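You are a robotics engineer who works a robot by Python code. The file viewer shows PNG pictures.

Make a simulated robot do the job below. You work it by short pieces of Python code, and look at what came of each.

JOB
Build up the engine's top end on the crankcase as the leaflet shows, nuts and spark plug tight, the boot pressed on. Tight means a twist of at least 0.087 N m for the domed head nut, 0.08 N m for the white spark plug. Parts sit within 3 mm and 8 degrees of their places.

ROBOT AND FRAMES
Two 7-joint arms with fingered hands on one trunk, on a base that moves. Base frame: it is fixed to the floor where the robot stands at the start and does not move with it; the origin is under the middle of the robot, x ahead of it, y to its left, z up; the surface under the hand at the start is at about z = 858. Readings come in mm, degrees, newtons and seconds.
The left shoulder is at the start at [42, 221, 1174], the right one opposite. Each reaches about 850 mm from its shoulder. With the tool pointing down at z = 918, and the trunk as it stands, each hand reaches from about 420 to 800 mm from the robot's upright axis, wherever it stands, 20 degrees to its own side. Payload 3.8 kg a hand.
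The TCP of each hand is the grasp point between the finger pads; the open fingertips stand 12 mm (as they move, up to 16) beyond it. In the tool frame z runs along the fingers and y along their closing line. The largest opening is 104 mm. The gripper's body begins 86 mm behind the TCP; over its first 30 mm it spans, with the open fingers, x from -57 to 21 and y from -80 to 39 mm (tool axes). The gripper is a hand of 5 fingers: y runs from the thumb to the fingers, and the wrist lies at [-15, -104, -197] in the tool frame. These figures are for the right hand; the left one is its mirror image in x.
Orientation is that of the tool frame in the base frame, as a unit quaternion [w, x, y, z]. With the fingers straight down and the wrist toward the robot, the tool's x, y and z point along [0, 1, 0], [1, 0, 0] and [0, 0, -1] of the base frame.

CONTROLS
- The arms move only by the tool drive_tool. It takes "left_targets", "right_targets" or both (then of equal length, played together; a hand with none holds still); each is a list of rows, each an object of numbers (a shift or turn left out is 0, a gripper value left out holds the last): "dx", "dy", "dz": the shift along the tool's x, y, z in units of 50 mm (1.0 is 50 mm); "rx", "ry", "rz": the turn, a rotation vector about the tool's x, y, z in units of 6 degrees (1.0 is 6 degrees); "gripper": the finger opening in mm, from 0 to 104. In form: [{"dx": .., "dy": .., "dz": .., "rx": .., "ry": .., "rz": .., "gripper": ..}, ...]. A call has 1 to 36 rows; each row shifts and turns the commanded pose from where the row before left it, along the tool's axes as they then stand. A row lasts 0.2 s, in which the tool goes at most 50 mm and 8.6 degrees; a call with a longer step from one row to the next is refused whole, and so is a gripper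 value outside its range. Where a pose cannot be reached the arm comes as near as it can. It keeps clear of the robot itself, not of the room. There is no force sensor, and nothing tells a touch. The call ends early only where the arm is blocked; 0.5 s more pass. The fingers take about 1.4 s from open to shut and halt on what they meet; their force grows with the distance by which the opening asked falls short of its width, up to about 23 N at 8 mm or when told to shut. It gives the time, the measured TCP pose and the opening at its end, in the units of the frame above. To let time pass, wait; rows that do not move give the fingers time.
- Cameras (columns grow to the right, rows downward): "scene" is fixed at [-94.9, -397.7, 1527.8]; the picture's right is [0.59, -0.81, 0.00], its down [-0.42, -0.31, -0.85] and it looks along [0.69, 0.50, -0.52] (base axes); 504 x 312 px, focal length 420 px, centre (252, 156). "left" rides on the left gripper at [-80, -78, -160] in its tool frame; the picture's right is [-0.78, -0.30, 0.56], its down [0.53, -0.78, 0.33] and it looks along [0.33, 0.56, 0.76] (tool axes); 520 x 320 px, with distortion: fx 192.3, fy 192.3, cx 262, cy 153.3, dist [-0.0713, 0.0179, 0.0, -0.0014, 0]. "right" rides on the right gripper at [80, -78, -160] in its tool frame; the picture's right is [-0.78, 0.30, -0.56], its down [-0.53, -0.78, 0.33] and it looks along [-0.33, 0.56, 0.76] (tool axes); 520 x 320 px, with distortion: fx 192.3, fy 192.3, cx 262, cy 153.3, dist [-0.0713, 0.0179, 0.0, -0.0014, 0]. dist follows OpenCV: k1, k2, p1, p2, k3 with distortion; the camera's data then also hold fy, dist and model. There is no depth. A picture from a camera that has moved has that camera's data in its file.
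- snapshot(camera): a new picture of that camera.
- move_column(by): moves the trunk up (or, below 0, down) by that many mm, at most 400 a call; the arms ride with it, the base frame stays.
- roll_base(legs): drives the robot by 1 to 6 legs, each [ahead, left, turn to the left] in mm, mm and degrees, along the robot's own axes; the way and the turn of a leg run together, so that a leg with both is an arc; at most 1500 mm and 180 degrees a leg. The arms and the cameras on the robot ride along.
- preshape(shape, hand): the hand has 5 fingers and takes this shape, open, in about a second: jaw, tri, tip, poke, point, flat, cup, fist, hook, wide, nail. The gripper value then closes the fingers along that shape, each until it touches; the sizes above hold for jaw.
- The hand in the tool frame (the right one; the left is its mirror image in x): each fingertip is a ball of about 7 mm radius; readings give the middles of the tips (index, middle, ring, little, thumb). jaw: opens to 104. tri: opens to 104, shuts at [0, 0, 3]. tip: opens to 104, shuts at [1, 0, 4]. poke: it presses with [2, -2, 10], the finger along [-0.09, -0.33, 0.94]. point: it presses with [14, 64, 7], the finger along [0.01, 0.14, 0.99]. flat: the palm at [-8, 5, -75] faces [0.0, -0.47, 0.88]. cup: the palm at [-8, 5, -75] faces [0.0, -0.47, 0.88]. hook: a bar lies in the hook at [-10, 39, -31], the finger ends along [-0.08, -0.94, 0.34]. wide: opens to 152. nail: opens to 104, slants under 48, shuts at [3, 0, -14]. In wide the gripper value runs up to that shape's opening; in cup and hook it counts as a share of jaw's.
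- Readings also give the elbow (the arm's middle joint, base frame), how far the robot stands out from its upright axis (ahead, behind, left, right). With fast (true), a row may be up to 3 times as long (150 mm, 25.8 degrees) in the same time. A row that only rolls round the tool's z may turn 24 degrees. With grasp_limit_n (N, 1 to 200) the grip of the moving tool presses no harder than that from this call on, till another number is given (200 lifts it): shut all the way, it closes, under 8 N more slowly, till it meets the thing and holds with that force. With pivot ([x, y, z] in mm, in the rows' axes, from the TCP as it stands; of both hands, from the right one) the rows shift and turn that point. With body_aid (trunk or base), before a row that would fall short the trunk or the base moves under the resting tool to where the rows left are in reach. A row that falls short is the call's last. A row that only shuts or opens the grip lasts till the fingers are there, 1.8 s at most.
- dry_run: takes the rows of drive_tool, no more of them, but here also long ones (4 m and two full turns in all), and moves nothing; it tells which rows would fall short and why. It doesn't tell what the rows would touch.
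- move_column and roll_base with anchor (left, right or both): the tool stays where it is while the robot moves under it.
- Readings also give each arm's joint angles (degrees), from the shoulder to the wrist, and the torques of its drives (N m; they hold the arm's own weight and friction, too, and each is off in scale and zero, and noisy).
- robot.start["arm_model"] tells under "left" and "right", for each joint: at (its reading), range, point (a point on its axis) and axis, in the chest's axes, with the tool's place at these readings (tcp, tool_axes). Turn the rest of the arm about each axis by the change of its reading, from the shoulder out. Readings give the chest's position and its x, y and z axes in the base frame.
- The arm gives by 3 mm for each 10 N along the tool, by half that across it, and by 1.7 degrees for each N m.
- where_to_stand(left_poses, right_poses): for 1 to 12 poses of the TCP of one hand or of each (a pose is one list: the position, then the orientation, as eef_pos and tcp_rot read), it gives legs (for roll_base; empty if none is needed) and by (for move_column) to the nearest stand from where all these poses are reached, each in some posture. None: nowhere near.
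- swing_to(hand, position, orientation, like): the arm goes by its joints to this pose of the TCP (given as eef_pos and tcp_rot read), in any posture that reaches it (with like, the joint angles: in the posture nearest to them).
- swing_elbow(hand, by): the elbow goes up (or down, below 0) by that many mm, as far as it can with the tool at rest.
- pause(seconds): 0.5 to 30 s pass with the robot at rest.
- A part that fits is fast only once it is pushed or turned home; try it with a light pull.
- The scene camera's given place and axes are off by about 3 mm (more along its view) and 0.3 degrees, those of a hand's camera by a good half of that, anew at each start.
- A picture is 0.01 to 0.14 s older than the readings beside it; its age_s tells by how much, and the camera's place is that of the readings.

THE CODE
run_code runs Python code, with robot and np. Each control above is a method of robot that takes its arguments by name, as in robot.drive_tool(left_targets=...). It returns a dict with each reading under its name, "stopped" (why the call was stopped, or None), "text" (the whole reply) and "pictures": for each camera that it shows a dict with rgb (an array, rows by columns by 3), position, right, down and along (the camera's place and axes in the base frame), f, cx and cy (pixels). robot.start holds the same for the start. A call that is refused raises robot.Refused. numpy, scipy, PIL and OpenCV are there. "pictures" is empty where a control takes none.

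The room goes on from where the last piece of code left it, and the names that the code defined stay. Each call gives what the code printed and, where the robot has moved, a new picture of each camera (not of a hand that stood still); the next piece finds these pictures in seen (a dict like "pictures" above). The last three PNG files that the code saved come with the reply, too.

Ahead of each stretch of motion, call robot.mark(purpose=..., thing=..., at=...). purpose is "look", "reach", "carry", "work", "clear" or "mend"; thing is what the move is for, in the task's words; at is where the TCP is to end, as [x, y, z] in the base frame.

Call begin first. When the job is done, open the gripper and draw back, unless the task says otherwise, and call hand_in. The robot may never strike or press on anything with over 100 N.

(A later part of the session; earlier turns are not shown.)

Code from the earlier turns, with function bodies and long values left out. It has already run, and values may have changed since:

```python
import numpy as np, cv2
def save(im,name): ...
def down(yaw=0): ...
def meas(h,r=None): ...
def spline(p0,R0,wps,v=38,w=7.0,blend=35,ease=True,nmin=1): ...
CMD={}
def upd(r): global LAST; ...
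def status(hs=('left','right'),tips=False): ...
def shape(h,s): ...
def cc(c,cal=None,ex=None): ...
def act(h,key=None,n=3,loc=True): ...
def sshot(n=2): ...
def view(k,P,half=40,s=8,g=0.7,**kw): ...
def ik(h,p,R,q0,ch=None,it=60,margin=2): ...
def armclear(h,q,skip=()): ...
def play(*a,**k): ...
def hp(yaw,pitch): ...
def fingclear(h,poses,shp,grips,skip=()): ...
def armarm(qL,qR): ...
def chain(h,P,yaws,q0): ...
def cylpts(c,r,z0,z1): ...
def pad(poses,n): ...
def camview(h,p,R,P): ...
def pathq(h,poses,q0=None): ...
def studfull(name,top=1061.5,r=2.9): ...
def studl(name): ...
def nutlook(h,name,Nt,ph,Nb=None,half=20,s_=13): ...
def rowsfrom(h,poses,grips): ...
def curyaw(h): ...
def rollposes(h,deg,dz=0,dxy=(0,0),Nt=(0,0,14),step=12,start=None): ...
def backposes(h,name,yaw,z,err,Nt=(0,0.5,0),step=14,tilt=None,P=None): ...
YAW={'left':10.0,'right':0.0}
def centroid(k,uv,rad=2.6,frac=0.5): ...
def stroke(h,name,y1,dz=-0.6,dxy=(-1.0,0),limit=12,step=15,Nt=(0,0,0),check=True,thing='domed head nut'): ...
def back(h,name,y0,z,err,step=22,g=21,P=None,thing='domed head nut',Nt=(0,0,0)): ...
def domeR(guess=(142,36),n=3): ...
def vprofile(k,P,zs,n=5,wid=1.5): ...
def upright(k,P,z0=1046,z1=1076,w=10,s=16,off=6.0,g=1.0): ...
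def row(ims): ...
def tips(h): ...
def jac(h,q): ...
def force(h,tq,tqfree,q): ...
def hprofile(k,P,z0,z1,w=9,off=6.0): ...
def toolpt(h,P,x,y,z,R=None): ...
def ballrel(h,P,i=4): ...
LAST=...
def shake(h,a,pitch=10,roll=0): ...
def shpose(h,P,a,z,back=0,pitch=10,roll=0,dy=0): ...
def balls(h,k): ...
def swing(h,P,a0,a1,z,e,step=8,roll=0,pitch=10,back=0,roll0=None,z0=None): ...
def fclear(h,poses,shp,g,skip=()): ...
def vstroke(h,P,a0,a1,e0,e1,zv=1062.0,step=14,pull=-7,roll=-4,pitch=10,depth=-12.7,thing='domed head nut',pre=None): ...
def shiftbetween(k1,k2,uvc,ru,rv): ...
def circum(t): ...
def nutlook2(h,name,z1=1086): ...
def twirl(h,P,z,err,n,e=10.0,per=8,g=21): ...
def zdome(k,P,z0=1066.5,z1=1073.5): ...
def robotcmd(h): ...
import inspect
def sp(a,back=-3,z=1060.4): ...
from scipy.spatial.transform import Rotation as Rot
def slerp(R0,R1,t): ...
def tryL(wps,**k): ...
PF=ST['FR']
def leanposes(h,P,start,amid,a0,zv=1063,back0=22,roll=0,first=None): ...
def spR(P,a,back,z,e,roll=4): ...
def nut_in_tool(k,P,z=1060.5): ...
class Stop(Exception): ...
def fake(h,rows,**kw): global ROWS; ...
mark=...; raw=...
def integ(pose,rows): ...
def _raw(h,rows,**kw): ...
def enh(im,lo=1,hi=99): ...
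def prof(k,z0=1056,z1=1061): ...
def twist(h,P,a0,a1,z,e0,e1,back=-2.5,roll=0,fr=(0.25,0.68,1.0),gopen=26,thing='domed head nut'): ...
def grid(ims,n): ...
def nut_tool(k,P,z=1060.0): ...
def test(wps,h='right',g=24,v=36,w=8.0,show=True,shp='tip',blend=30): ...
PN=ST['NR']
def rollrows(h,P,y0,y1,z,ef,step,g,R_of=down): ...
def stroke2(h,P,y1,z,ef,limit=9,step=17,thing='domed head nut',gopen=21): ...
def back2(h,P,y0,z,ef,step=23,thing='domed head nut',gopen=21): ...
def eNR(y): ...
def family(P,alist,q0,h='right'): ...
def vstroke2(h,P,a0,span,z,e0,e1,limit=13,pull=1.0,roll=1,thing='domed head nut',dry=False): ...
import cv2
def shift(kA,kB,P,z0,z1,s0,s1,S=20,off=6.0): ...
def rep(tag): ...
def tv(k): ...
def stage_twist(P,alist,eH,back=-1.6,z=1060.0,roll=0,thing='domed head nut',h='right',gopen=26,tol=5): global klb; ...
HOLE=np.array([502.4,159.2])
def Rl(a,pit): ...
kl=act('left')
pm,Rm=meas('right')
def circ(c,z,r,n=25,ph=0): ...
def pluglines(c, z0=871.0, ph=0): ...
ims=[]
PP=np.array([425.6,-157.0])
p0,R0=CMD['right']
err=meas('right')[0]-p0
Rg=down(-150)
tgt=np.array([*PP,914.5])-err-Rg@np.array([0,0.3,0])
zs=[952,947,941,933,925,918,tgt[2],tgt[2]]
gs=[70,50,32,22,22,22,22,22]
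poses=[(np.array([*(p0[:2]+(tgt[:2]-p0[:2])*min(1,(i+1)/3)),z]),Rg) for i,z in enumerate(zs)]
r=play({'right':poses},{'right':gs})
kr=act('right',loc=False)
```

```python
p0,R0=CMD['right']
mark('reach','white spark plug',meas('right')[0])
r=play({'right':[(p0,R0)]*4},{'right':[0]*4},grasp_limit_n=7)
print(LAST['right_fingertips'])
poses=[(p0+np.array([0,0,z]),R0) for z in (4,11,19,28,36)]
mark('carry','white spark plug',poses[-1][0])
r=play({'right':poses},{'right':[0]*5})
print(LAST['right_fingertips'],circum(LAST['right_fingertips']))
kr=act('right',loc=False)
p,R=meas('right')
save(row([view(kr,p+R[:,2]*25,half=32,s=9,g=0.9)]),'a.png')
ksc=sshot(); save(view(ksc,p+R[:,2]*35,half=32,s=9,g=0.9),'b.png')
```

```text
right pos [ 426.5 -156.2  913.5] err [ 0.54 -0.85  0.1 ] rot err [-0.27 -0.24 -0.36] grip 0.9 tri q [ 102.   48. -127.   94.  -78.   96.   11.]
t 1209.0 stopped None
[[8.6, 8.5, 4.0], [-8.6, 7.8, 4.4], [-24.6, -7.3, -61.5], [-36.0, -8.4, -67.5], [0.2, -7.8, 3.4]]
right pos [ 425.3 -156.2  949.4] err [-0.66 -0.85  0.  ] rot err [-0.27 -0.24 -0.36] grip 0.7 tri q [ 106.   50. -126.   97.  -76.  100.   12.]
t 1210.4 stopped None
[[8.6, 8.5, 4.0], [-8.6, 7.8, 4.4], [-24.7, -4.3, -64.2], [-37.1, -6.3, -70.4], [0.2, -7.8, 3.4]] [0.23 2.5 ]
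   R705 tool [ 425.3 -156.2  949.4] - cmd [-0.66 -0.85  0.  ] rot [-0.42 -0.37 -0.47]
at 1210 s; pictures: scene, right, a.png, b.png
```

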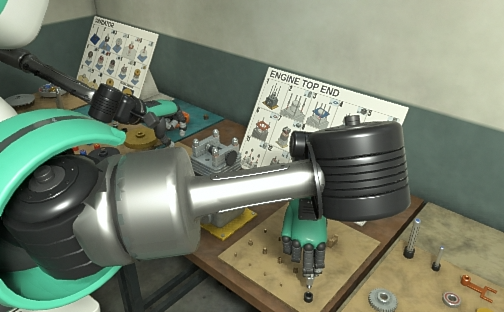

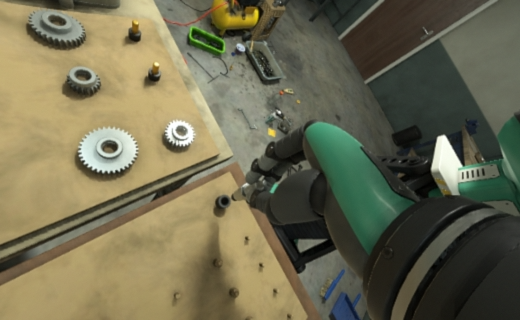

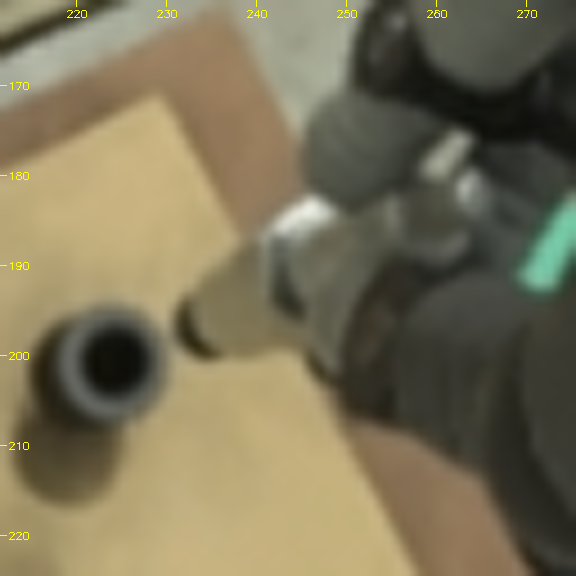

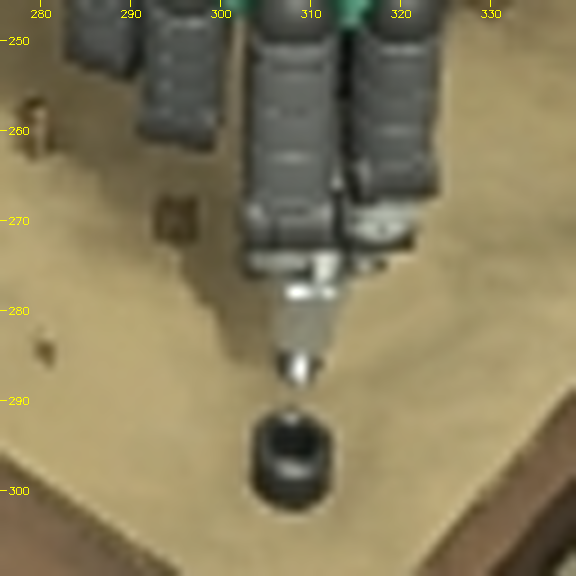

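```python
qs_=[]
q=np.array([123,40,-122,118,-102,41,-133.])
for y in range(38,-280,-20):
    q,e=ik('right',np.array([*HOLE,1070.]),down(y),q); qs_.append(q)
    if e>0.01: print('short',y)
qL=np.array(LAST['left_joint angles'])
for pos,R_ in [((530,286,1028),hp(0,20)),((530,330,1020),hp(0,20)),((520,310,985),hp(0,20)),((520,325,990),hp(-10,20)),((515,320,990),hp(0,28))]:
    ql,e=ik('left',np.array(pos,float),R_,qL)
    print(pos,np.round(ql),[armarm(ql,q) for q in qs_],camview('left',np.array(pos,float),R_,np.array([*HOLE,1040.])),armclear('left',ql)[:1])
```

```text
(530, 286, 1028) [ 101.   53. -115.  130.   22.  -70.   98.] [46, 39, 29, 19, 16, 19, 29, 32, 32, 37, 38, 41, 46, 48, 50, 54] (array([ 402.,  206., 1152.]), np.float64(416.0), np.float64(117.0), np.float64(157.0), np.float64(45.0)) [(76.5, 'body', 'sNL')]
(530, 330, 1020) [ 102.   62. -117.  131.   19.  -64.   94.] [75, 55, 53, 51, 42, 39, 44, 54, 63, 61, 60, 61, 65, 70, 76, 82] (array([ 402.,  250., 1144.]), np.float64(498.0), np.float64(59.0), np.float64(171.0), np.float64(37.0)) [(115.1, 'body', 'sNL')]
(520, 310, 985) [  97.   57. -119.  130.   13.  -67.  101.] [91, 81, 68, 58, 53, 54, 60, 69, 69, 67, 67, 69, 73, 79, 84, 90] (array([ 392.,  230., 1109.]), np.float64(433.0), np.float64(25.0), np.float64(148.0), np.float64(28.0)) [(91.5, 'body', 'head')]
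(520, 325, 990) [ 100.   65. -121.  130.   12.  -52.   91.] [111, 93, 91, 89, 81, 78, 82, 88, 89, 95, 96, 97, 100, 102, 104, 108] (array([ 380.,  268., 1114.]), np.float64(424.0), np.float64(9.0), np.float64(180.0), np.float64(24.0)) [(108.4, 'body', 'sNL')]
(515, 320, 990) [  94.   60. -122.  133.   -1.  -70.  106.] [105, 105, 95, 86, 81, 82, 88, 85, 87, 94, 95, 97, 97, 98, 101, 105] (array([ 371.,  240., 1095.]), np.float64(436.0), np.float64(15.0), np.float64(164.0), np.float64(20.0)) [(101.9, 'body', 'sNL')]
at 1210 s; pictures: none, as the robot has not moved
```

```python
for pos,R_ in [((528,304,1022),hp(0,20)),((520,300,1020),hp(-8,20)),((515,298,1018),hp(-5,24)),((510,295,1015),hp(-8,28)),((505,290,1010),hp(-10,30))]:
    ql,e=ik('left',np.array(pos,float),R_,qL)
    cv=[camview('left',np.array(pos,float),R_,np.array([*HOLE,z])) for z in (1025,1075)]
    print(pos,np.round(ql),min([armarm(ql,q) for q in qs_]),cv[0][0],[np.round(c[1:]) for c in cv],armclear('left',ql)[:1],fclear('left',[(np.array(pos,float),R_)],'tip',26))
wps=[(np.array([432,-135,1040.]),down(-125)),(np.array([455,50,1135.]),down(-30)),(np.array([HOLE[0]-12,HOLE[1]-3,1128.]),down(25)),(np.array([HOLE[0]+1.5,HOLE[1]-2,1094.]),down(38))]
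posesR,qs=test(wps,g=0,v=36,w=13,blend=25)
for p_,R_ in posesR: print(np.round(p_),end=' ')
```

```text
(528, 304, 1022) [ 101.   57. -116.  131.   20.  -68.   97.] 27 [ 400.  224. 1146.] [array([446., 109., 171.,  45.]), array([433.,  39., 140.,  30.])] [(91.0, 'body', 'sNL')] [(88.2, 'head', [-0.0, -34.0, -30.0])]
(520, 300, 1020) [ 102.   61. -118.  132.   19.  -59.   92.] 51 [ 382.  239. 1144.] [array([410.,  93., 187.,  39.]), array([392.,  33., 160.,  25.])] [(90.9, 'body', 'sNL')] [(87.2, 'head', [-1.0, 23.0, -0.0])]
(515, 298, 1018) [  99.   60. -119.  134.   11.  -65.   98.] 51 [ 372.  230. 1132.] [array([408.,  94., 183.,  36.]), array([386.,  33., 159.,  21.])] [(87.9, 'body', 'sNL')] [(86.0, 'head', [-1.0, 23.0, -0.0])]
(510, 295, 1015) [  98.   61. -120.  135.    1.  -63.  100.] 54 [ 356.  236. 1120.] [array([392.,  90., 190.,  30.]), array([366.,  32., 171.,  15.])] [(86.1, 'body', 'sNL')] [(81.4, 'head', [-1.0, 27.0, -5.0])]
(505, 290, 1010) [  96.   62. -122.  136.   -4.  -62.  102.] 56 [ 346.  237. 1110.] [array([376.,  88., 194.,  26.]), array([348.,  33., 178.,  11.])] [(81.1, 'body', 'sNL')] [(75.1, 'head', [-1.0, 27.0, -5.0])]
17 every row is in reach
      [ 108.   50. -125.   99.  -77.  102.    9.]
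      [ 119.   46. -120.  115.  -87.  109.  -16.]
      [ 125.   40. -113.  125.  -98.  100.  -50.]
      [ 123.   39. -107.  124. -106.   76.  -91.]
      [ 113.   38. -107.  113. -102.   51. -136.]
      [ 113.   38. -107.  113. -102.   51. -136.]
[ 427. -152.  966.] [ 429. -144. 1000.] [ 432. -135. 1031.] [ 434. -115. 1050.] [ 438.  -90. 1063.] [ 441.  -66. 1076.] [ 444.  -41. 1088.] [ 447.  -17. 1101.] [ 450.    8. 1113.] [ 453.   32. 1126.] [ 458.   56. 1133.] [ 465.   81. 1133.] [ 473.  105. 1131.] [ 482.  130. 1130.] [ 490.  152. 1125.] [ 499.  157. 1105.] [ 504.  157. 1094.]
at 1210 s; pictures: scene
```

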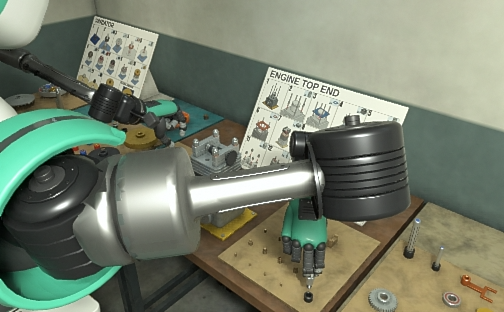

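```python
def raw2(rl,rr,**kw):
    n=max(len(rl),len(rr)); rl=rl+[{}]*(n-len(rl)); rr=rr+[{}]*(n-len(rr))
    d=robot.dry_run(left_targets=rl,right_targets=rr); assert d['text'].startswith('every'),d['text'][:300]
    r=upd(robot.drive_tool(left_targets=rl,right_targets=rr,**kw))
    CMD['left']=integ(CMD['left'],rl); CMD['right']=integ(CMD['right'],rr)
    if r['stopped']: print('STOPPED',r['stopped'])
    return r
VL=(np.array([520.,297,1023]),hp(-6,21))
posesL=spline(*CMD['left'],[VL],v=4,w=2)
Tp=np.array([*HOLE,1092.])-down(38)@np.array([0.2,2.5,0])-np.array([-0.3,-0.8,0.5])
wps=[(np.array([432,-135,1040.]),down(-125)),(np.array([455,50,1135.]),down(-30)),(np.array([HOLE[0]-12,HOLE[1]-3,1130.]),down(25)),(Tp,down(38))]
posesR=spline(*CMD['right'],wps,v=34,w=13,blend=25)
print(len(posesL),len(posesR))
mark('carry','white spark plug',Tp)
r=raw2(rowsfrom('left',posesL,[26]*len(posesL)),rowsfrom('right',posesR,[0]*len(posesR)),fast=True)
YAW['right']=38
status(); print(LAST['right_fingertips'],circum(LAST['right_fingertips']))
kl=act('left',n=2); kr=act('right',n=2)
for k in (kl,kr):
    c=cc(k)['position']; print(k,'dir',np.degrees(np.arctan2(c[1]-HOLE[1],c[0]-HOLE[0])),np.round(c))
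save(row([upright(k,HOLE,1015,1100,w=16,s=9,off=0,g=0.8) for k in (kl,kr)]),'a.png')
```

```text
6 17
left pos [ 521.9  296.5 1021.6] err [ 1.9 -0.5 -1.4] rot err [-0.21  0.29  0.1 ] grip 26.2 tip q [ 101.   60. -117.  132.   17.  -62.   94.]
right pos [ 502.6  158.6 1091.9] err [1.75 0.3  0.4 ] rot err [-0.21  0.1  -0.46] grip 0.5 tri q [ 113.   38. -107.  113. -103.   51. -134.]
t 1214.3 stopped None
[[8.6, 8.5, 4.0], [-8.9, 7.9, 3.5], [-25.5, -4.0, -66.0], [-37.4, -4.9, -70.3], [0.2, -7.8, 3.4]] [0.04 2.6 ]
L707 n 41 ex [-1.26  1.18  0.03  0.13 -0.09  0.1 ] sd [0.17 0.17 0.42] med 0.13
   L707 tool [ 520.64  297.68 1021.63] - cmd [ 0.64  0.68 -1.37] rot [0.07 0.24 0.12]
R708 n 26 ex [ 0.76 -0.23 -1.58 -0.02  0.11 -0.03] sd [0.3  0.25 0.37] med 0.13
   R708 tool [ 503.36  158.37 1090.32] - cmd [ 2.51  0.07 -1.18] rot [-0.11  0.21 -0.48]
L707 dir 148.6476548371048 [ 383.  232. 1141.]
R708 dir 171.51645468692357 [ 393.  176. 1253.]
at 1214 s; pictures: scene, right, left, a.png
```

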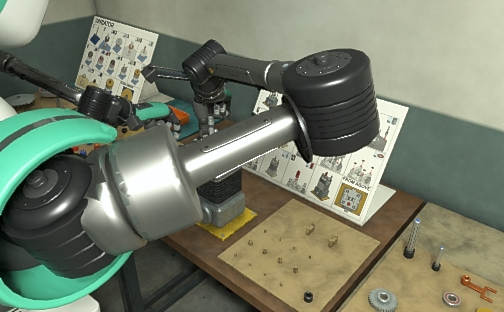

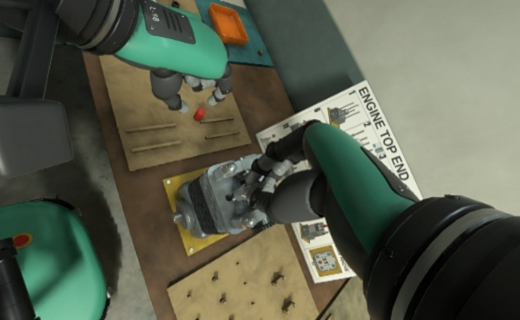

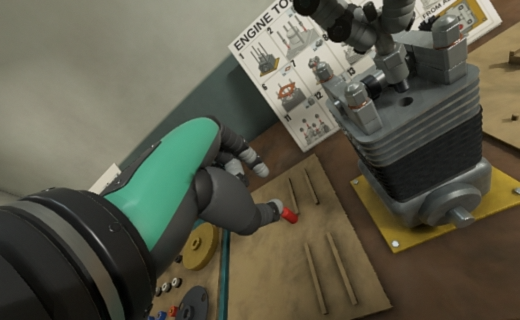

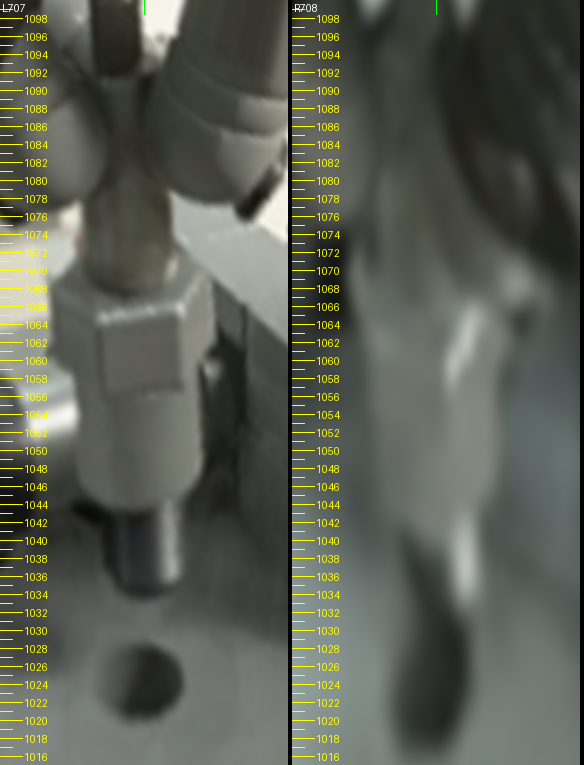

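```python
p0,R0=CMD['right']
c=np.array([-1.3,1.0,0])
poses=[(p0+c+np.array([0,0,z]),R0) for z in (-3,-7,-9)]
mark('carry','white spark plug',poses[-1][0])
r=play({'right':poses},{'right':[0]*3})
kl=act('left',n=2); kr=act('right',n=2)
save(row([upright(k,HOLE,1015,1090,w=14,s=10,off=0,g=0.7) for k in (kl,kr)]),'a.png')
```

```text
right pos [ 502.2  157.6 1081.5] err [ 2.65 -1.7  -1.  ] rot err [-0.26 -0.   -0.46] grip 0.5 tri q [ 112.   38. -108.  114. -104.   51. -133.]
t 1215.2 stopped None
L709 n 39 ex [-1.29  1.22  0.01  0.12 -0.09  0.11] sd [0.17 0.17 0.42] med 0.14
   L709 tool [ 520.71  297.82 1021.51] - cmd [ 0.71  0.82 -1.49] rot [0.06 0.25 0.14]
R710 n 32 ex [ 0.23  1.07 -0.04 -0.01  0.03  0.06] sd [0.26 0.22 0.35] med 0.18
   R710 tool [ 502.43  158.67 1081.46] - cmd [ 2.88 -0.63 -1.04] rot [-0.14  0.07 -0.58]
at 1215 s; pictures: scene, right, a.png
```

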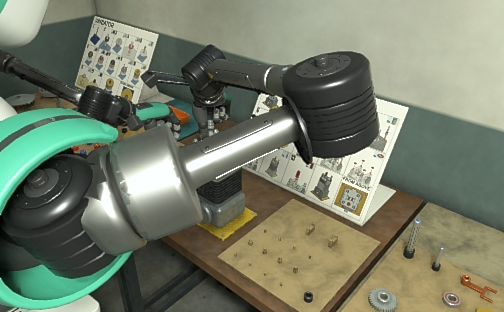

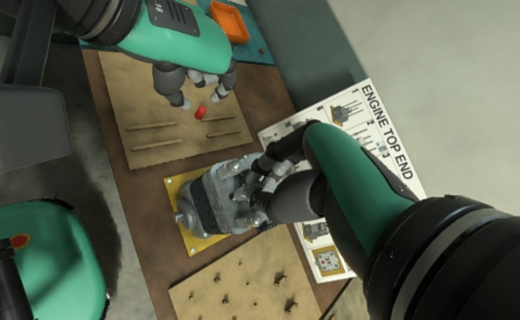

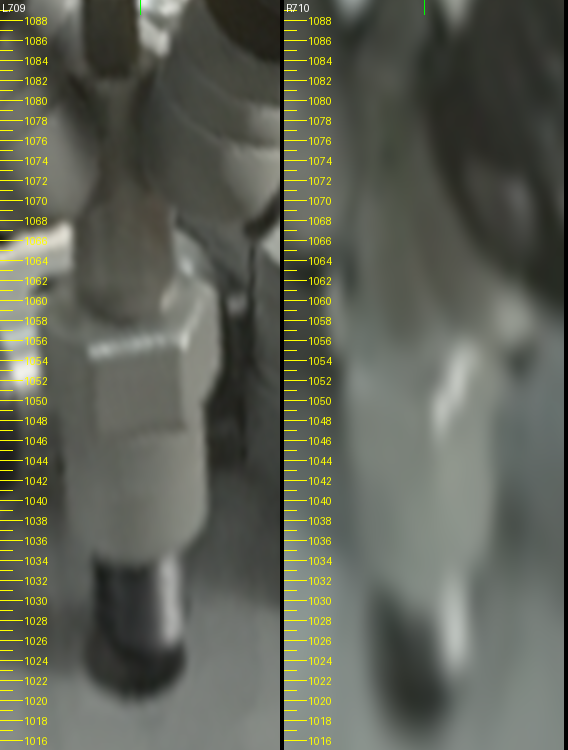

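```python
p0,R0=CMD['right']
poses=[(p0+np.array(d),R0) for d in ([-0.5,0.4,-1.5],[-0.7,0.4,-4],[-1.2,-0.2,-6.5])]
mark('carry','white spark plug',poses[-1][0])
r=play({'right':poses},{'right':[0]*3})
print(LAST['right_fingertips'])
kl=act('left',n=2); kr=act('right',n=2)
save(row([upright(k,HOLE,1015,1090,w=14,s=10,off=0,g=0.7) for k in (kl,kr)]),'a.png')
```

```text
right pos [ 499.7  160.3 1081.6] err [1.35 1.2  5.6 ] rot err [ 0.01 -0.51 -0.46] grip 2.4 tri q [ 112.   38. -108.  114. -105.   50. -132.]
t 1216.2 stopped None
[[11.1, 7.8, 4.8], [-9.1, 3.2, 0.7], [-24.7, -5.3, -66.7], [-37.6, -5.2, -69.8], [2.2, 2.2, 0.7]]
L711 n 40 ex [ 1.06  0.51  0.03  0.06 -0.08  0.01] sd [0.16 0.17 0.41] med 0.13
   L711 tool [ 518.96  297.31 1022.73] - cmd [-1.04  0.31 -0.27] rot [0.04 0.19 0.11]
R712 n 28 ex [ 0.04 -0.91 -0.2  -0.03  0.06  0.02] sd [0.27 0.24 0.37] med 0.19
   R712 tool [ 499.74  159.39 1081.4 ] - cmd [1.39 0.29 5.4 ] rot [ 0.19 -0.34 -0.59]
at 1216 s; pictures: scene, a.png
```

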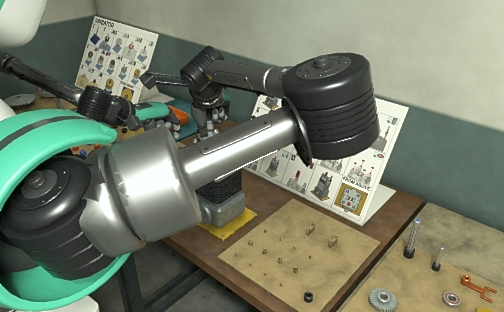

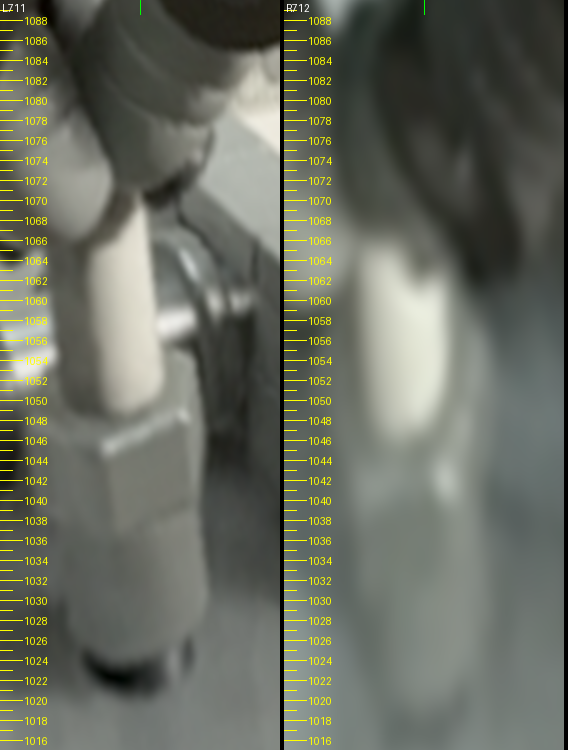

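```python
eP=np.array([2.4,-0.3,-1.0])
Tp=np.array([*HOLE,1074.])-down(38)@np.array([0.2,1.5,0])-eP
p0,R0=CMD['right']
mark('mend','white spark plug',Tp+eP)
r=raw('right',rowsfrom('right',[(p0+np.array([0,0,3.]),R0),(p0+np.array([0,0,3.]),R0),(p0+np.array([0,0,3.]),R0),(Tp,down(38)),(Tp,down(38))],[19,19,19,19,19]))
print(LAST['right_fingertips']); rep('open')
kl=act('left',n=3); kr=act('right',n=3)
save(row([upright(k,HOLE,1015,1090,w=14,s=10,off=0,g=0.7) for k in (kl,kr)]),'a.png')
```

```text
[[7.4, 16.1, 4.6], [-9.4, 15.7, 3.9], [-24.9, -6.9, -56.4], [-35.7, -8.1, -62.1], [0.4, -17.4, 2.8]]
open t 1217.3 idx [7.4, 16.1, 4.6] th [0.4, -17.4, 2.8] w 17.2 err [ 0.3 -1.3 -0.2] tq [-0.62, -0.65, 0.0]
L713 n 37 ex [ 0.27  0.75  0.2   0.05 -0.06 -0.05] sd [0.16 0.16 0.41] med 0.13
   L713 tool [ 520.17  297.75 1021.7 ] - cmd [ 0.17  0.75 -1.3 ] rot [0.06 0.16 0.15]
R714 n 29 ex [ 1.27  0.4  -0.48  0.05  0.07 -0.03] sd [0.26 0.21 0.34] med 0.09
   R714 tool [ 500.47  157.5  1074.32] - cmd [ 1.52 -0.92 -0.68] rot [-0.08  0.09 -0.51]
at 1217 s; pictures: scene, right, a.png
```

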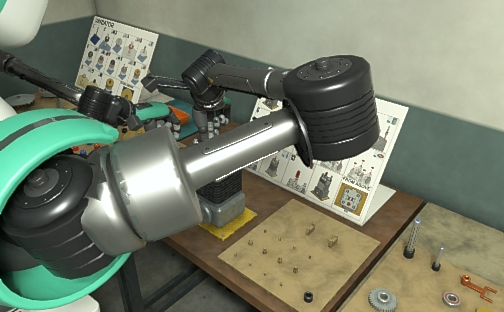

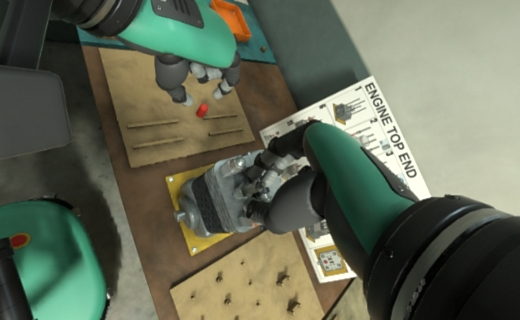

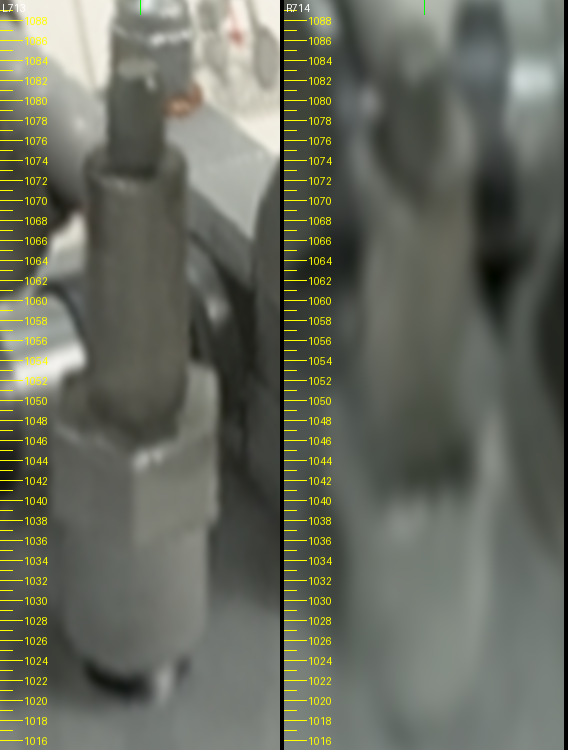

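```python
for z in (1067,1069,1071):
    for g in (4,15):
        out=[fclear('right',[(np.array([*HOLE,z]),down(y))],'tri',g,skip=('plug',))[0] for y in range(38,-280,-15)]
        print(z,g,[round(o[0]) for o in out], min(out)[1:])
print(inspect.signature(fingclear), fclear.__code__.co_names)
```

```text
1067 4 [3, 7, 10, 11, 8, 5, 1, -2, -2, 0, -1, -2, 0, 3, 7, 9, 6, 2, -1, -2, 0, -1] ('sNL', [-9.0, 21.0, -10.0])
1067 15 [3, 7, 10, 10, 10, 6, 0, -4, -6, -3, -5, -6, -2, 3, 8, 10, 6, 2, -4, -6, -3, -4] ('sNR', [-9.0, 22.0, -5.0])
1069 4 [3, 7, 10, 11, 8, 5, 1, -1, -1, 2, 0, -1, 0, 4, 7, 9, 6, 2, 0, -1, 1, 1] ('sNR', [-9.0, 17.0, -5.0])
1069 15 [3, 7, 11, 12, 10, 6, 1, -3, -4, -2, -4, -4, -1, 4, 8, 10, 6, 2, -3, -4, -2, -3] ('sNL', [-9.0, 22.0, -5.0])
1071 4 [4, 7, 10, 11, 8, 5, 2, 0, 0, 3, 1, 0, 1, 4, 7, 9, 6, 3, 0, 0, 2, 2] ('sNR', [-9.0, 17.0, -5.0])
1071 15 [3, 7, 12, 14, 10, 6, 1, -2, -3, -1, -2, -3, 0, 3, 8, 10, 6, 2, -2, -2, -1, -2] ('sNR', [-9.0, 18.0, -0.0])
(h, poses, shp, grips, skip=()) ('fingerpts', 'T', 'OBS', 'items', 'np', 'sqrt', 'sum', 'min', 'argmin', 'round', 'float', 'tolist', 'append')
at 1217 s; pictures: none, as the robot has not moved
```

```python
def ePL(y):
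    e=np.array([np.interp(y,[-270,-130,38],v) for v in ([1.0,0.8,1.8],[-1.4,-0.7,-0.7],[0.4,-0.2,-0.6])])
    return e+down(y)@np.array([0.1,1.8,0])
def pstroke(y1=-270,z0=1070.0,z1=1069.3,limit=9,step=20,g=16):
    h='right'; y0=YAW[h]
    st=(np.array([*HOLE,z0])-ePL(y0),down(y0))
    pp=rollrows(h,HOLE,y0,y1,0,ePL,step,0); n=len(pp)
    pp=[(p+np.array([0,0,z0+(z1-z0)*(i+1)/n]),R) for i,(p,R) in enumerate(pp)]
    poses=[st,st,st]+pp
    rows=rowsfrom(h,poses,[g]+[0]*(n+2))
    d=robot.dry_run(right_targets=rows); assert d['text'].startswith('every'),d['text'][:300]
    mark('work','white spark plug',[*HOLE,z1])
    r=raw(h,rows,grasp_limit_n=limit); YAW[h]=y1
    f=LAST[h+'_fingertips']; print('stroke',np.round(meas(h)[0]-CMD[h][0],1),f[0],f[1],f[4],LAST['time_s'])
    return r
kP=[kl]
r=pstroke()
ke=act('left')
if not r['stopped']:
    r=back2('right',HOLE,38,1071.5,ePL,thing='white spark plug',gopen=16)
kP.append(act('left')); kr=act('right')
save(row([upright(k,HOLE,1015,1090,w=14,s=10,off=0,g=0.7) for k in (kP[0],ke,kP[-1])]),'a.png')
```

```text
stroke [ 1.9 -1.4  0. ] [10.3, 6.7, 3.9] [-10.0, 3.7, 3.1] [-3.4, -6.5, 2.9] 1222.2
L715 n 35 ex [ 1.11  1.08 -0.23  0.09 -0.07 -0.05] sd [0.17 0.17 0.42] med 0.15
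   L715 tool [ 520.81  297.08 1021.97] - cmd [ 0.81  0.08 -1.03] rot [0.07 0.29 0.13]
Traceback (most recent call last):
  File "code575", line 20, in <module>
    r=back2('right',HOLE,38,1071.5,ePL,thing='white spark plug',gopen=16)
  File "code529", line 24, in back2
    r=raw(h,rows); YAW[h]=y0
  File "code437", line 4, in raw
    r=_raw(h,rows,**kw)
  File "code498", line 8, in _raw
    r=upd(robot.drive_tool(**{h+'_targets':rows},**kw))
          ~~~~~~~~~~~~~~~~^^^^^^^^^^^^^^^^^^^^^^^^^^^^
Refused: row 2 steps farther than a row can; nothing moved
at 1222 s; pictures: scene, right
```

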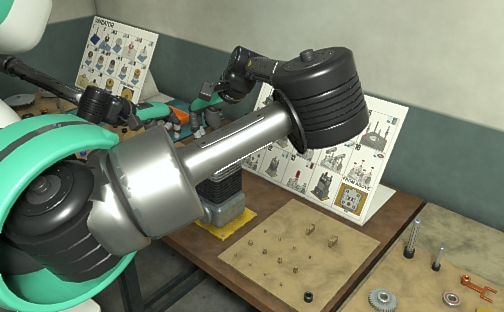

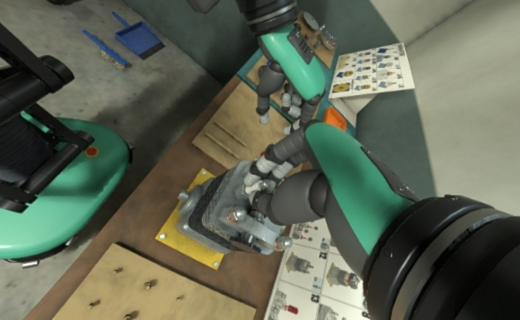

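```python
def pback(y0=38,z=1071.5,g=16,step=23):
    h='right'; y1=YAW[h]
    pp=rollrows(h,HOLE,y1,y0,z,ePL,step,g)
    rows=[{'gripper':float(g)}]+rowsfrom(h,pp,[g]*len(pp))
    mark('reach','white spark plug',[*HOLE,z])
    r=raw(h,rows,fast=True); YAW[h]=y0
    f=LAST[h+'_fingertips']; print('back',np.round(meas(h)[0]-CMD[h][0],1),f[0],f[1],f[4],LAST['time_s'])
    return r
r=pback()
kP.append(act('left')); kr=act('right')
save(row([upright(k,HOLE,1015,1090,w=14,s=10,off=0,g=0.7) for k in (kP[0],ke,kP[-1])]),'a.png')
```

```text
back [2.7 0.9 1.1] [8.0, 15.5, 3.5] [-8.4, 15.3, 3.5] [-0.2, -16.3, 2.8] 1226.4
L716 n 37 ex [ 1.14  0.91 -0.4   0.11 -0.08 -0.05] sd [0.16 0.17 0.42] med 0.14
   L716 tool [ 520.84  297.41 1021.5 ] - cmd [ 0.84  0.41 -1.5 ] rot [0.06 0.3  0.14]
R717 n 29 ex [-0.14 -0.52 -0.84  0.08  0.08 -0.01] sd [0.26 0.22 0.35] med 0.10
   R717 tool [ 501.76  159.08 1072.36] - cmd [2.52 0.37 0.26] rot [-0.34 -0.06 -0.47]
at 1226 s; pictures: scene, right, a.png
```

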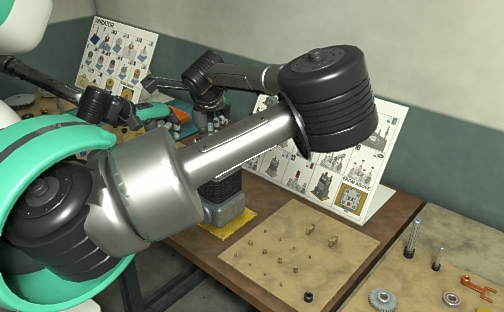

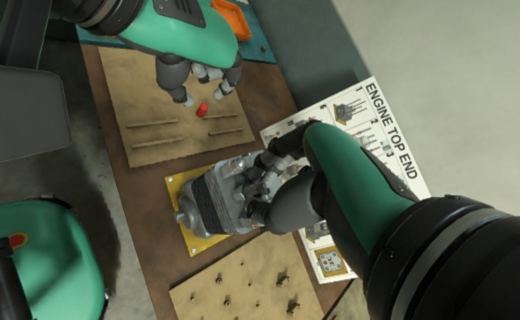

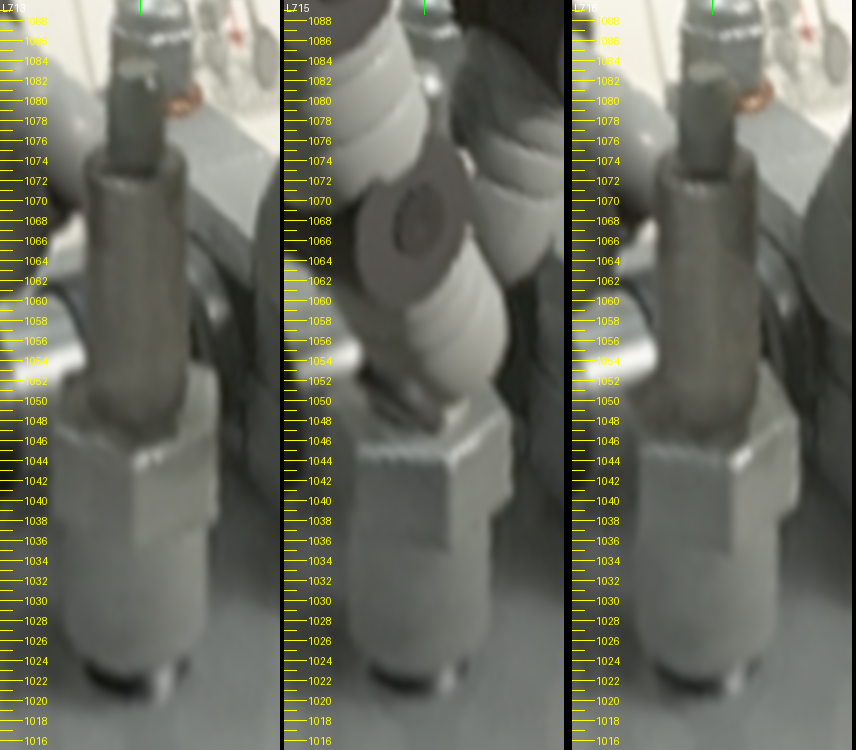

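```python
def shift2(kA,kB,P,z0,z1,s0,s1,S=14,off=0.0,Z0=1012,Z1=1092,m=30):
    A=np.asarray(upright(kA,P,Z0,Z1,w=16,s=S,off=off)).astype(np.float32)[:,:,:3].mean(2)
    B=np.asarray(upright(kB,P,Z0,Z1,w=16,s=S,off=off)).astype(np.float32)[:,:,:3].mean(2)
    r0,r1=int((Z1-z1)*S),int((Z1-z0)*S); c0,c1=int((s0+16)*S),int((s1+16)*S)
    f=lambda X:cv2.GaussianBlur(X,(0,0),3)-cv2.GaussianBlur(X,(0,0),20)
    A,B=f(A),f(B)
    res=cv2.matchTemplate(B[r0-m:r1+m,c0-8:c1+8],A[r0:r1,c0:c1],cv2.TM_CCOEFF_NORMED)
    i,j=np.unravel_index(res.argmax(),res.shape)
    return round(float(j-8)/S,2),round(-float(i-m)/S,2),round(float(res.max()),2)
print(shift2(kP[0],kP[1],HOLE,1069,1076,-5.5,4.5),shift2(kP[0],kP[1],HOLE,1083,1089,-2,6),shift2(kP[0],kP[1],HOLE,1049,1058,-9,-6))
def ePL(y):
    e=np.array([np.interp(y,[-270,-130,38],v) for v in ([1.6,1.0,2.2],[-1.4,-0.7,-0.1],[0.3,-0.2,0.0])])
    return e+down(y)@np.array([0.1,1.8,0])
def pstroke(y1=-270,z0=1070.0,z1=1069.3,limit=9,step=20,g=16):
    h='right'; y0=YAW[h]
    st=(np.array([*HOLE,z0])-ePL(y0),down(y0))
    pp=rollrows(h,HOLE,y0,y1,0,ePL,step,0); n=len(pp)
    pp=[(p+np.array([0,0,z0+(z1-z0)*(i+1)/n]),R) for i,(p,R) in enumerate(pp)]
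    poses=[st,st,st]+pp
    rows=rowsfrom(h,poses,[g]+[0]*(n+2))
    mark('work','white spark plug',[*HOLE,z1]); t0=LAST['time_s']
    r=raw(h,rows,grasp_limit_n=limit,fast=True); YAW[h]=y1
    f=LAST[h+'_fingertips']; print('stroke',np.round(meas(h)[0]-CMD[h][0],1),f[0],f[1],f[4],LAST['time_s'],n)
    return r
r=pstroke(z0=1069.5,z1=1069,limit=8,step=25)
if not r['stopped']: r=pback(z=1071)
kP.append(act('left')); 
print(shift2(kP[-2],kP[-1],HOLE,1069,1076,-5.5,4.5),shift2(kP[-2],kP[-1],HOLE,1083,1089,-2,6))
save(row([upright(k,HOLE,1015,1090,w=14,s=10,off=0,g=0.7) for k in kP]),'a.png')
```

```text
(-0.14, -0.36, 0.97) (-0.14, 0.36, 0.95) (0.07, 0.14, 0.92)
stroke [ 2.3 -0.4  0.3] [9.0, 8.3, 3.7] [-9.2, 3.6, 3.2] [-1.5, -8.0, 1.9] 1231.1 14
back [ 2.5 -0.2  1.8] [9.4, 14.8, 3.8] [-8.4, 14.1, 4.0] [0.0, -16.1, 3.5] 1235.5
L718 n 37 ex [ 1.12  0.83 -0.38  0.11 -0.07 -0.04] sd [0.17 0.17 0.42] med 0.16
   L718 tool [ 520.72  297.23 1021.52] - cmd [ 0.72  0.23 -1.48] rot [0.07 0.31 0.14]
(0.07, -0.71, 0.95) (0.07, 0.07, 0.95)
at 1236 s; pictures: scene, right, a.png
```

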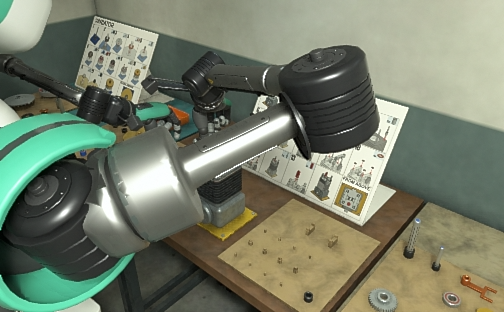

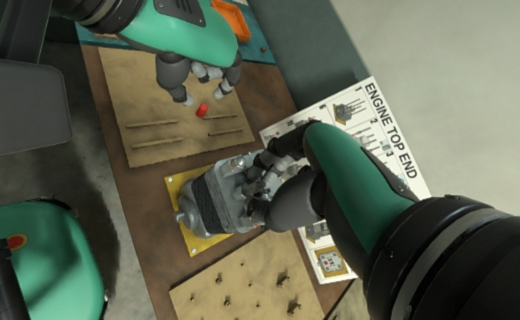

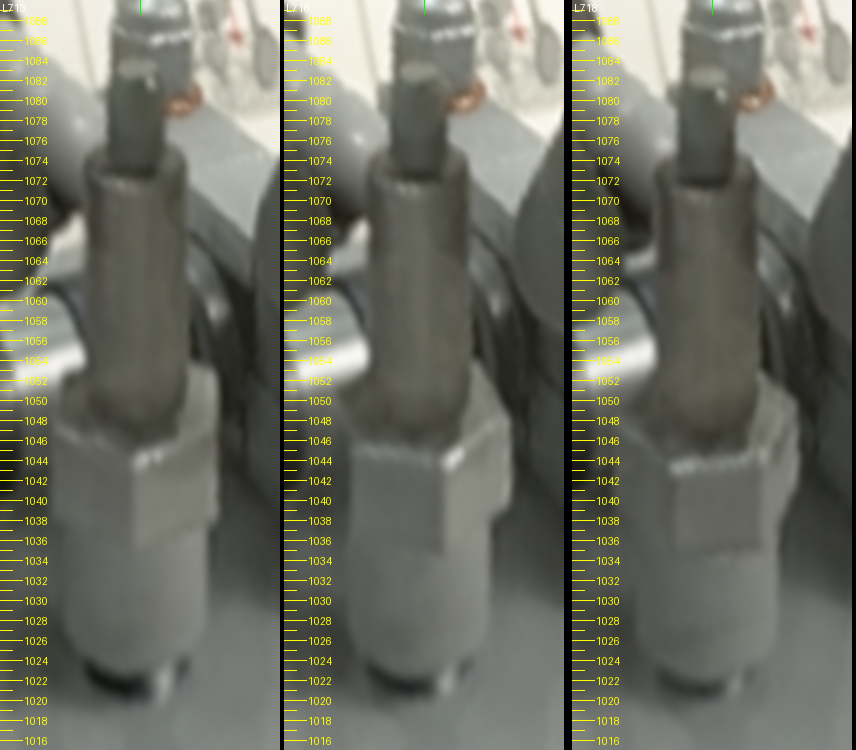

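```python
for i in range(3):
    r=pstroke(z0=1068.8-0.4*i,z1=1068.2-0.4*i,limit=8,step=25)
    if r['stopped']: break
    r=pback(z=1069.8-0.3*i)
    if r['stopped']: break
    kP.append(act('left'))
    print('   drop',shift2(kP[-2],kP[-1],HOLE,1067,1075,-5.5,4.5),shift2(kP[-2],kP[-1],HOLE,1083,1089,-2,6))
save(row([upright(k,HOLE,1015,1090,w=14,s=10,off=0,g=0.7) for k in kP[-4:]]),'a.png')
```

```text
stroke [2.  0.1 0.3] [8.9, 6.6, 5.0] [-9.1, 5.8, 3.5] [-3.5, -7.7, 2.6] 1240.0 14
back [2.3 0.8 2.8] [8.4, 15.4, 3.6] [-9.2, 15.0, 4.0] [-0.1, -14.3, 2.8] 1244.2
L719 n 37 ex [ 0.07  0.09 -0.49  0.06 -0.05 -0.06] sd [0.17 0.18 0.42] med 0.14
   L719 tool [ 520.57  297.49 1021.51] - cmd [ 0.57  0.49 -1.49] rot [0.05 0.2  0.19]
   drop (0.21, -0.93, 0.9) (0.14, -0.36, 0.97)
stroke [ 2.9 -0.8  0.7] [9.4, 7.9, 4.8] [-9.0, 5.2, 3.3] [-0.7, -8.1, 2.3] 1248.9 14
back [2.8 0.4 1.8] [7.9, 16.2, 3.9] [-8.2, 15.0, 3.5] [-0.5, -15.1, 3.0] 1253.4
L720 n 38 ex [ 0.12  0.03 -0.55  0.08 -0.03 -0.09] sd [0.17 0.17 0.42] med 0.16
   L720 tool [ 520.72  297.53 1021.35] - cmd [ 0.72  0.53 -1.65] rot [0.07 0.24 0.15]
   drop (-0.07, -0.64, 0.88) (-0.07, -0.0, 0.98)
stroke [ 1.6 -0.6  1.5] [10.1, 6.1, 4.6] [-9.3, 5.8, 2.8] [-4.2, -6.9, 1.5] 1257.6 14
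back [ 2.8 -0.4  1.6] [9.4, 14.7, 5.0] [-9.5, 14.4, 4.3] [0.1, -16.5, 2.7] 1261.9
L721 n 38 ex [ 0.08 -0.19 -0.62  0.07 -0.04 -0.08] sd [0.17 0.18 0.42] med 0.17
   L721 tool [ 520.78  297.21 1021.48] - cmd [ 0.78  0.21 -1.52] rot [0.06 0.22 0.16]
   drop (0.21, -0.36, 0.86) (0.07, 0.07, 0.98)
at 1262 s; pictures: scene, right, a.png
```

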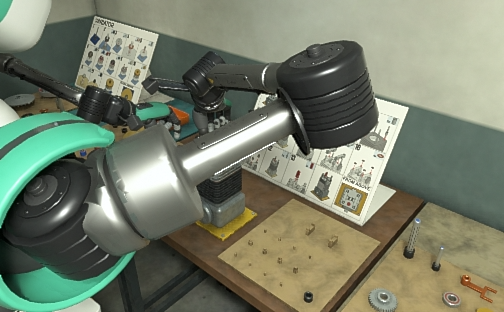

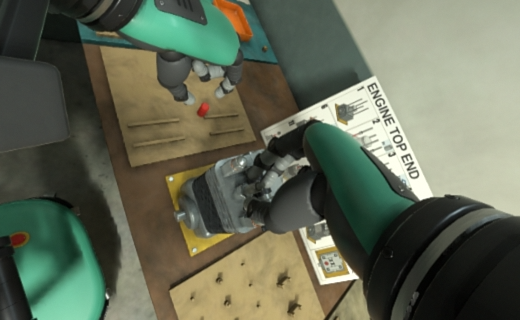

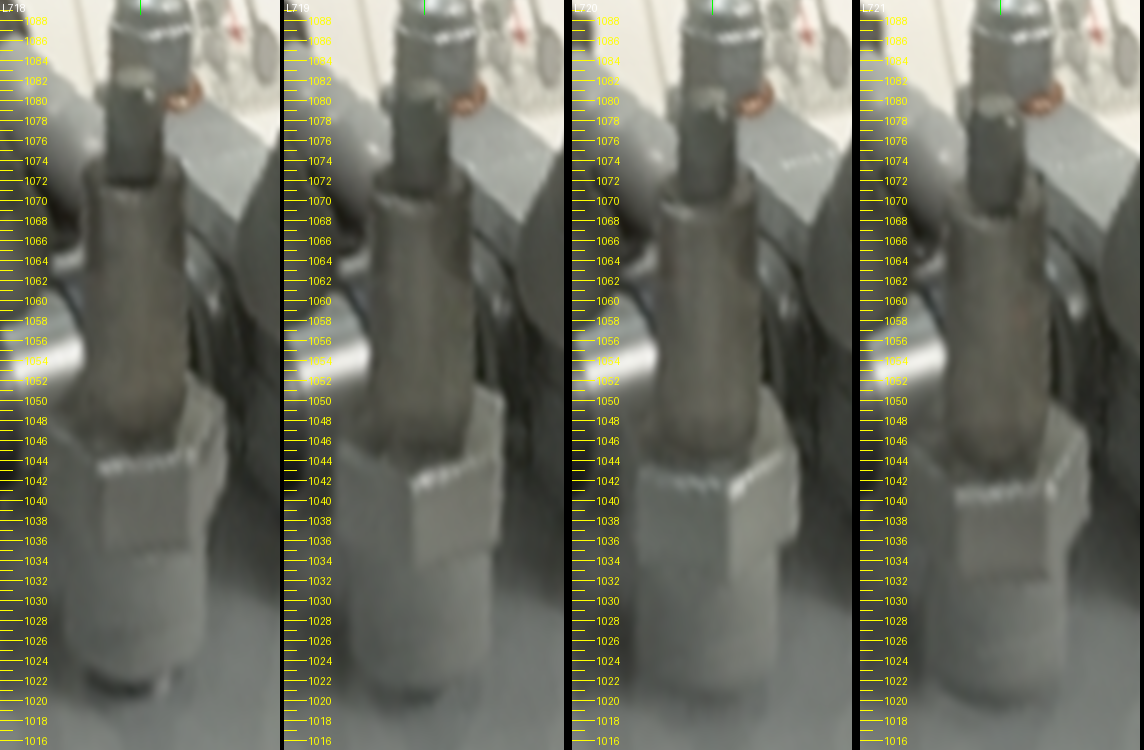

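```python
r=pstroke(z0=1067.5,z1=1067.2,limit=8,step=25)
ke=act('left')
print('   drop',shift2(kP[-1],ke,HOLE,1030,1046,-8,8),shift2(kP[-1],ke,HOLE,1083,1089,-2,6))
save(row([upright(k,HOLE,1015,1090,w=14,s=10,off=0,g=0.7) for k in kP[-2:]+[ke]]),'a.png')
```

```text
stroke [4.8 1.1 1.6] [8.5, 9.0, 4.0] [-8.3, 7.0, 3.7] [-6.1, 0.4, -0.1] 1266.5 14
L722 n 33 ex [ 0.32  1.02 -0.17  0.09 -0.08  0.  ] sd [0.17 0.18 0.42] med 0.15
   L722 tool [ 521.92  297.82 1021.13] - cmd [ 1.92  0.82 -1.87] rot [0.06 0.31 0.16]
   drop (0.14, 0.43, 0.47) (-0.57, 0.64, 0.3)
at 1266 s; pictures: scene, right, a.png
```

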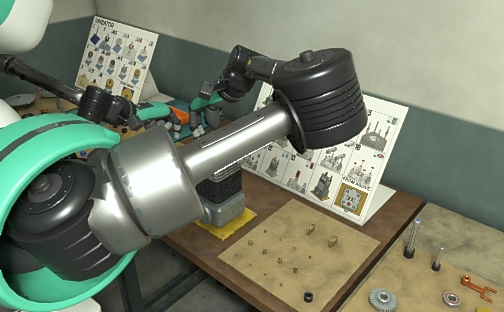

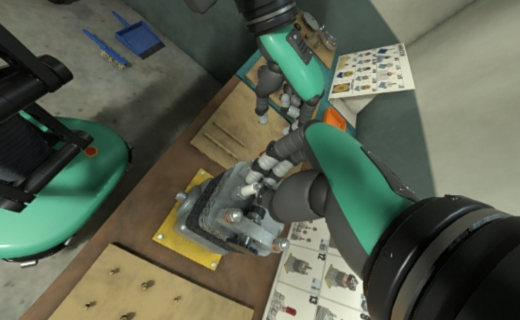

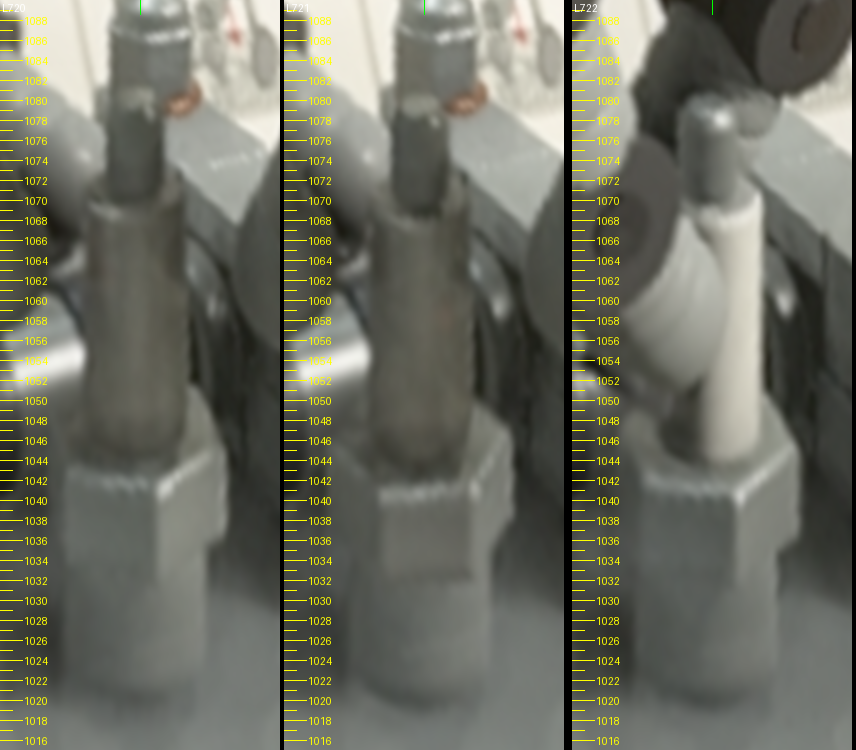

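```python
h='right'
p0,R0=CMD[h]
pp=rollrows(h,HOLE,-270,15,0,lambda y: ePL(y)-down(y)@np.array([0.1,1.8,0]),23,0); n=len(pp)
zz=np.interp(np.arange(n),[0,1,3,n-1],[1076,1086,1098,1099])
pp=[(p+np.array([0,0,z]),R) for (p,R),z in zip(pp,zz)]
rows=[{'gripper':20.},{'gripper':20.}]+rowsfrom(h,[(p0+np.array([0,0,5.]),R0)]+pp,[20]*(n+1))
mark('reach','white spark plug',[*HOLE,1099])
r=raw(h,rows,fast=True); YAW[h]=15
status()
if not r['stopped']: shape('right','tip')
kl=act('left'); kr=act('right')
save(row([upright(k,HOLE,1015,1090,w=14,s=10,off=0,g=0.7) for k in ('L721',ke,kl)]),'a.png')
save(row([view(kr,np.array([*HOLE,1045.]),half=30,s=10,g=0.8,lines=[circ(HOLE,1045.3,8.8,7,np.radians(165))]),view(kr,np.array([*HOLE,1045.]),half=30,s=10,g=0.8)]),'b.png')
```

```text
left pos [ 521.3  298.  1022.3] err [ 1.3  1.  -0.7] rot err [-0.06  0.12  0.13] grip 26.1 tip q [ 102.   60. -117.  133.   19.  -62.   94.]
right pos [ 502.4  159.9 1102.6] err [2.04 0.52 3.57] rot err [-0.23 -0.11 -0.3 ] grip 18.7 tri q [ 119.   31. -109.  115. -108.   64. -104.]
t 1271.2 stopped None
right pos [ 501.9  160.1 1101.4] err [1.54 0.72 2.37] rot err [-0.07 -0.09 -0.46] grip 97.8 tip q [ 119.   31. -109.  115. -108.   64. -104.]
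   tips [[0.8, 58.7, 1.9], [-9.2, -3.7, -43.4], [-25.4, -6.5, -55.1], [-36.6, -7.6, -61.5], [-0.2, -59.3, 1.6]]
t 1272.1 stopped None
L723 n 46 ex [-0.57 -0.11 -0.64  0.08 -0.05  0.01] sd [0.16 0.17 0.42] med 0.17
   L723 tool [ 520.73  297.39 1021.66] - cmd [ 0.73  0.39 -1.34] rot [0.07 0.24 0.15]
R724 n 54 ex [ 1.16 -0.17 -0.05 -0.04  0.07 -0.06] sd [0.23 0.24 0.31] med 0.12
   R724 tool [ 503.06  159.93 1101.35] - cmd [2.7  0.54 2.32] rot [-0.07  0.12 -0.68]
at 1276 s; pictures: scene, right, a.png, b.png
```

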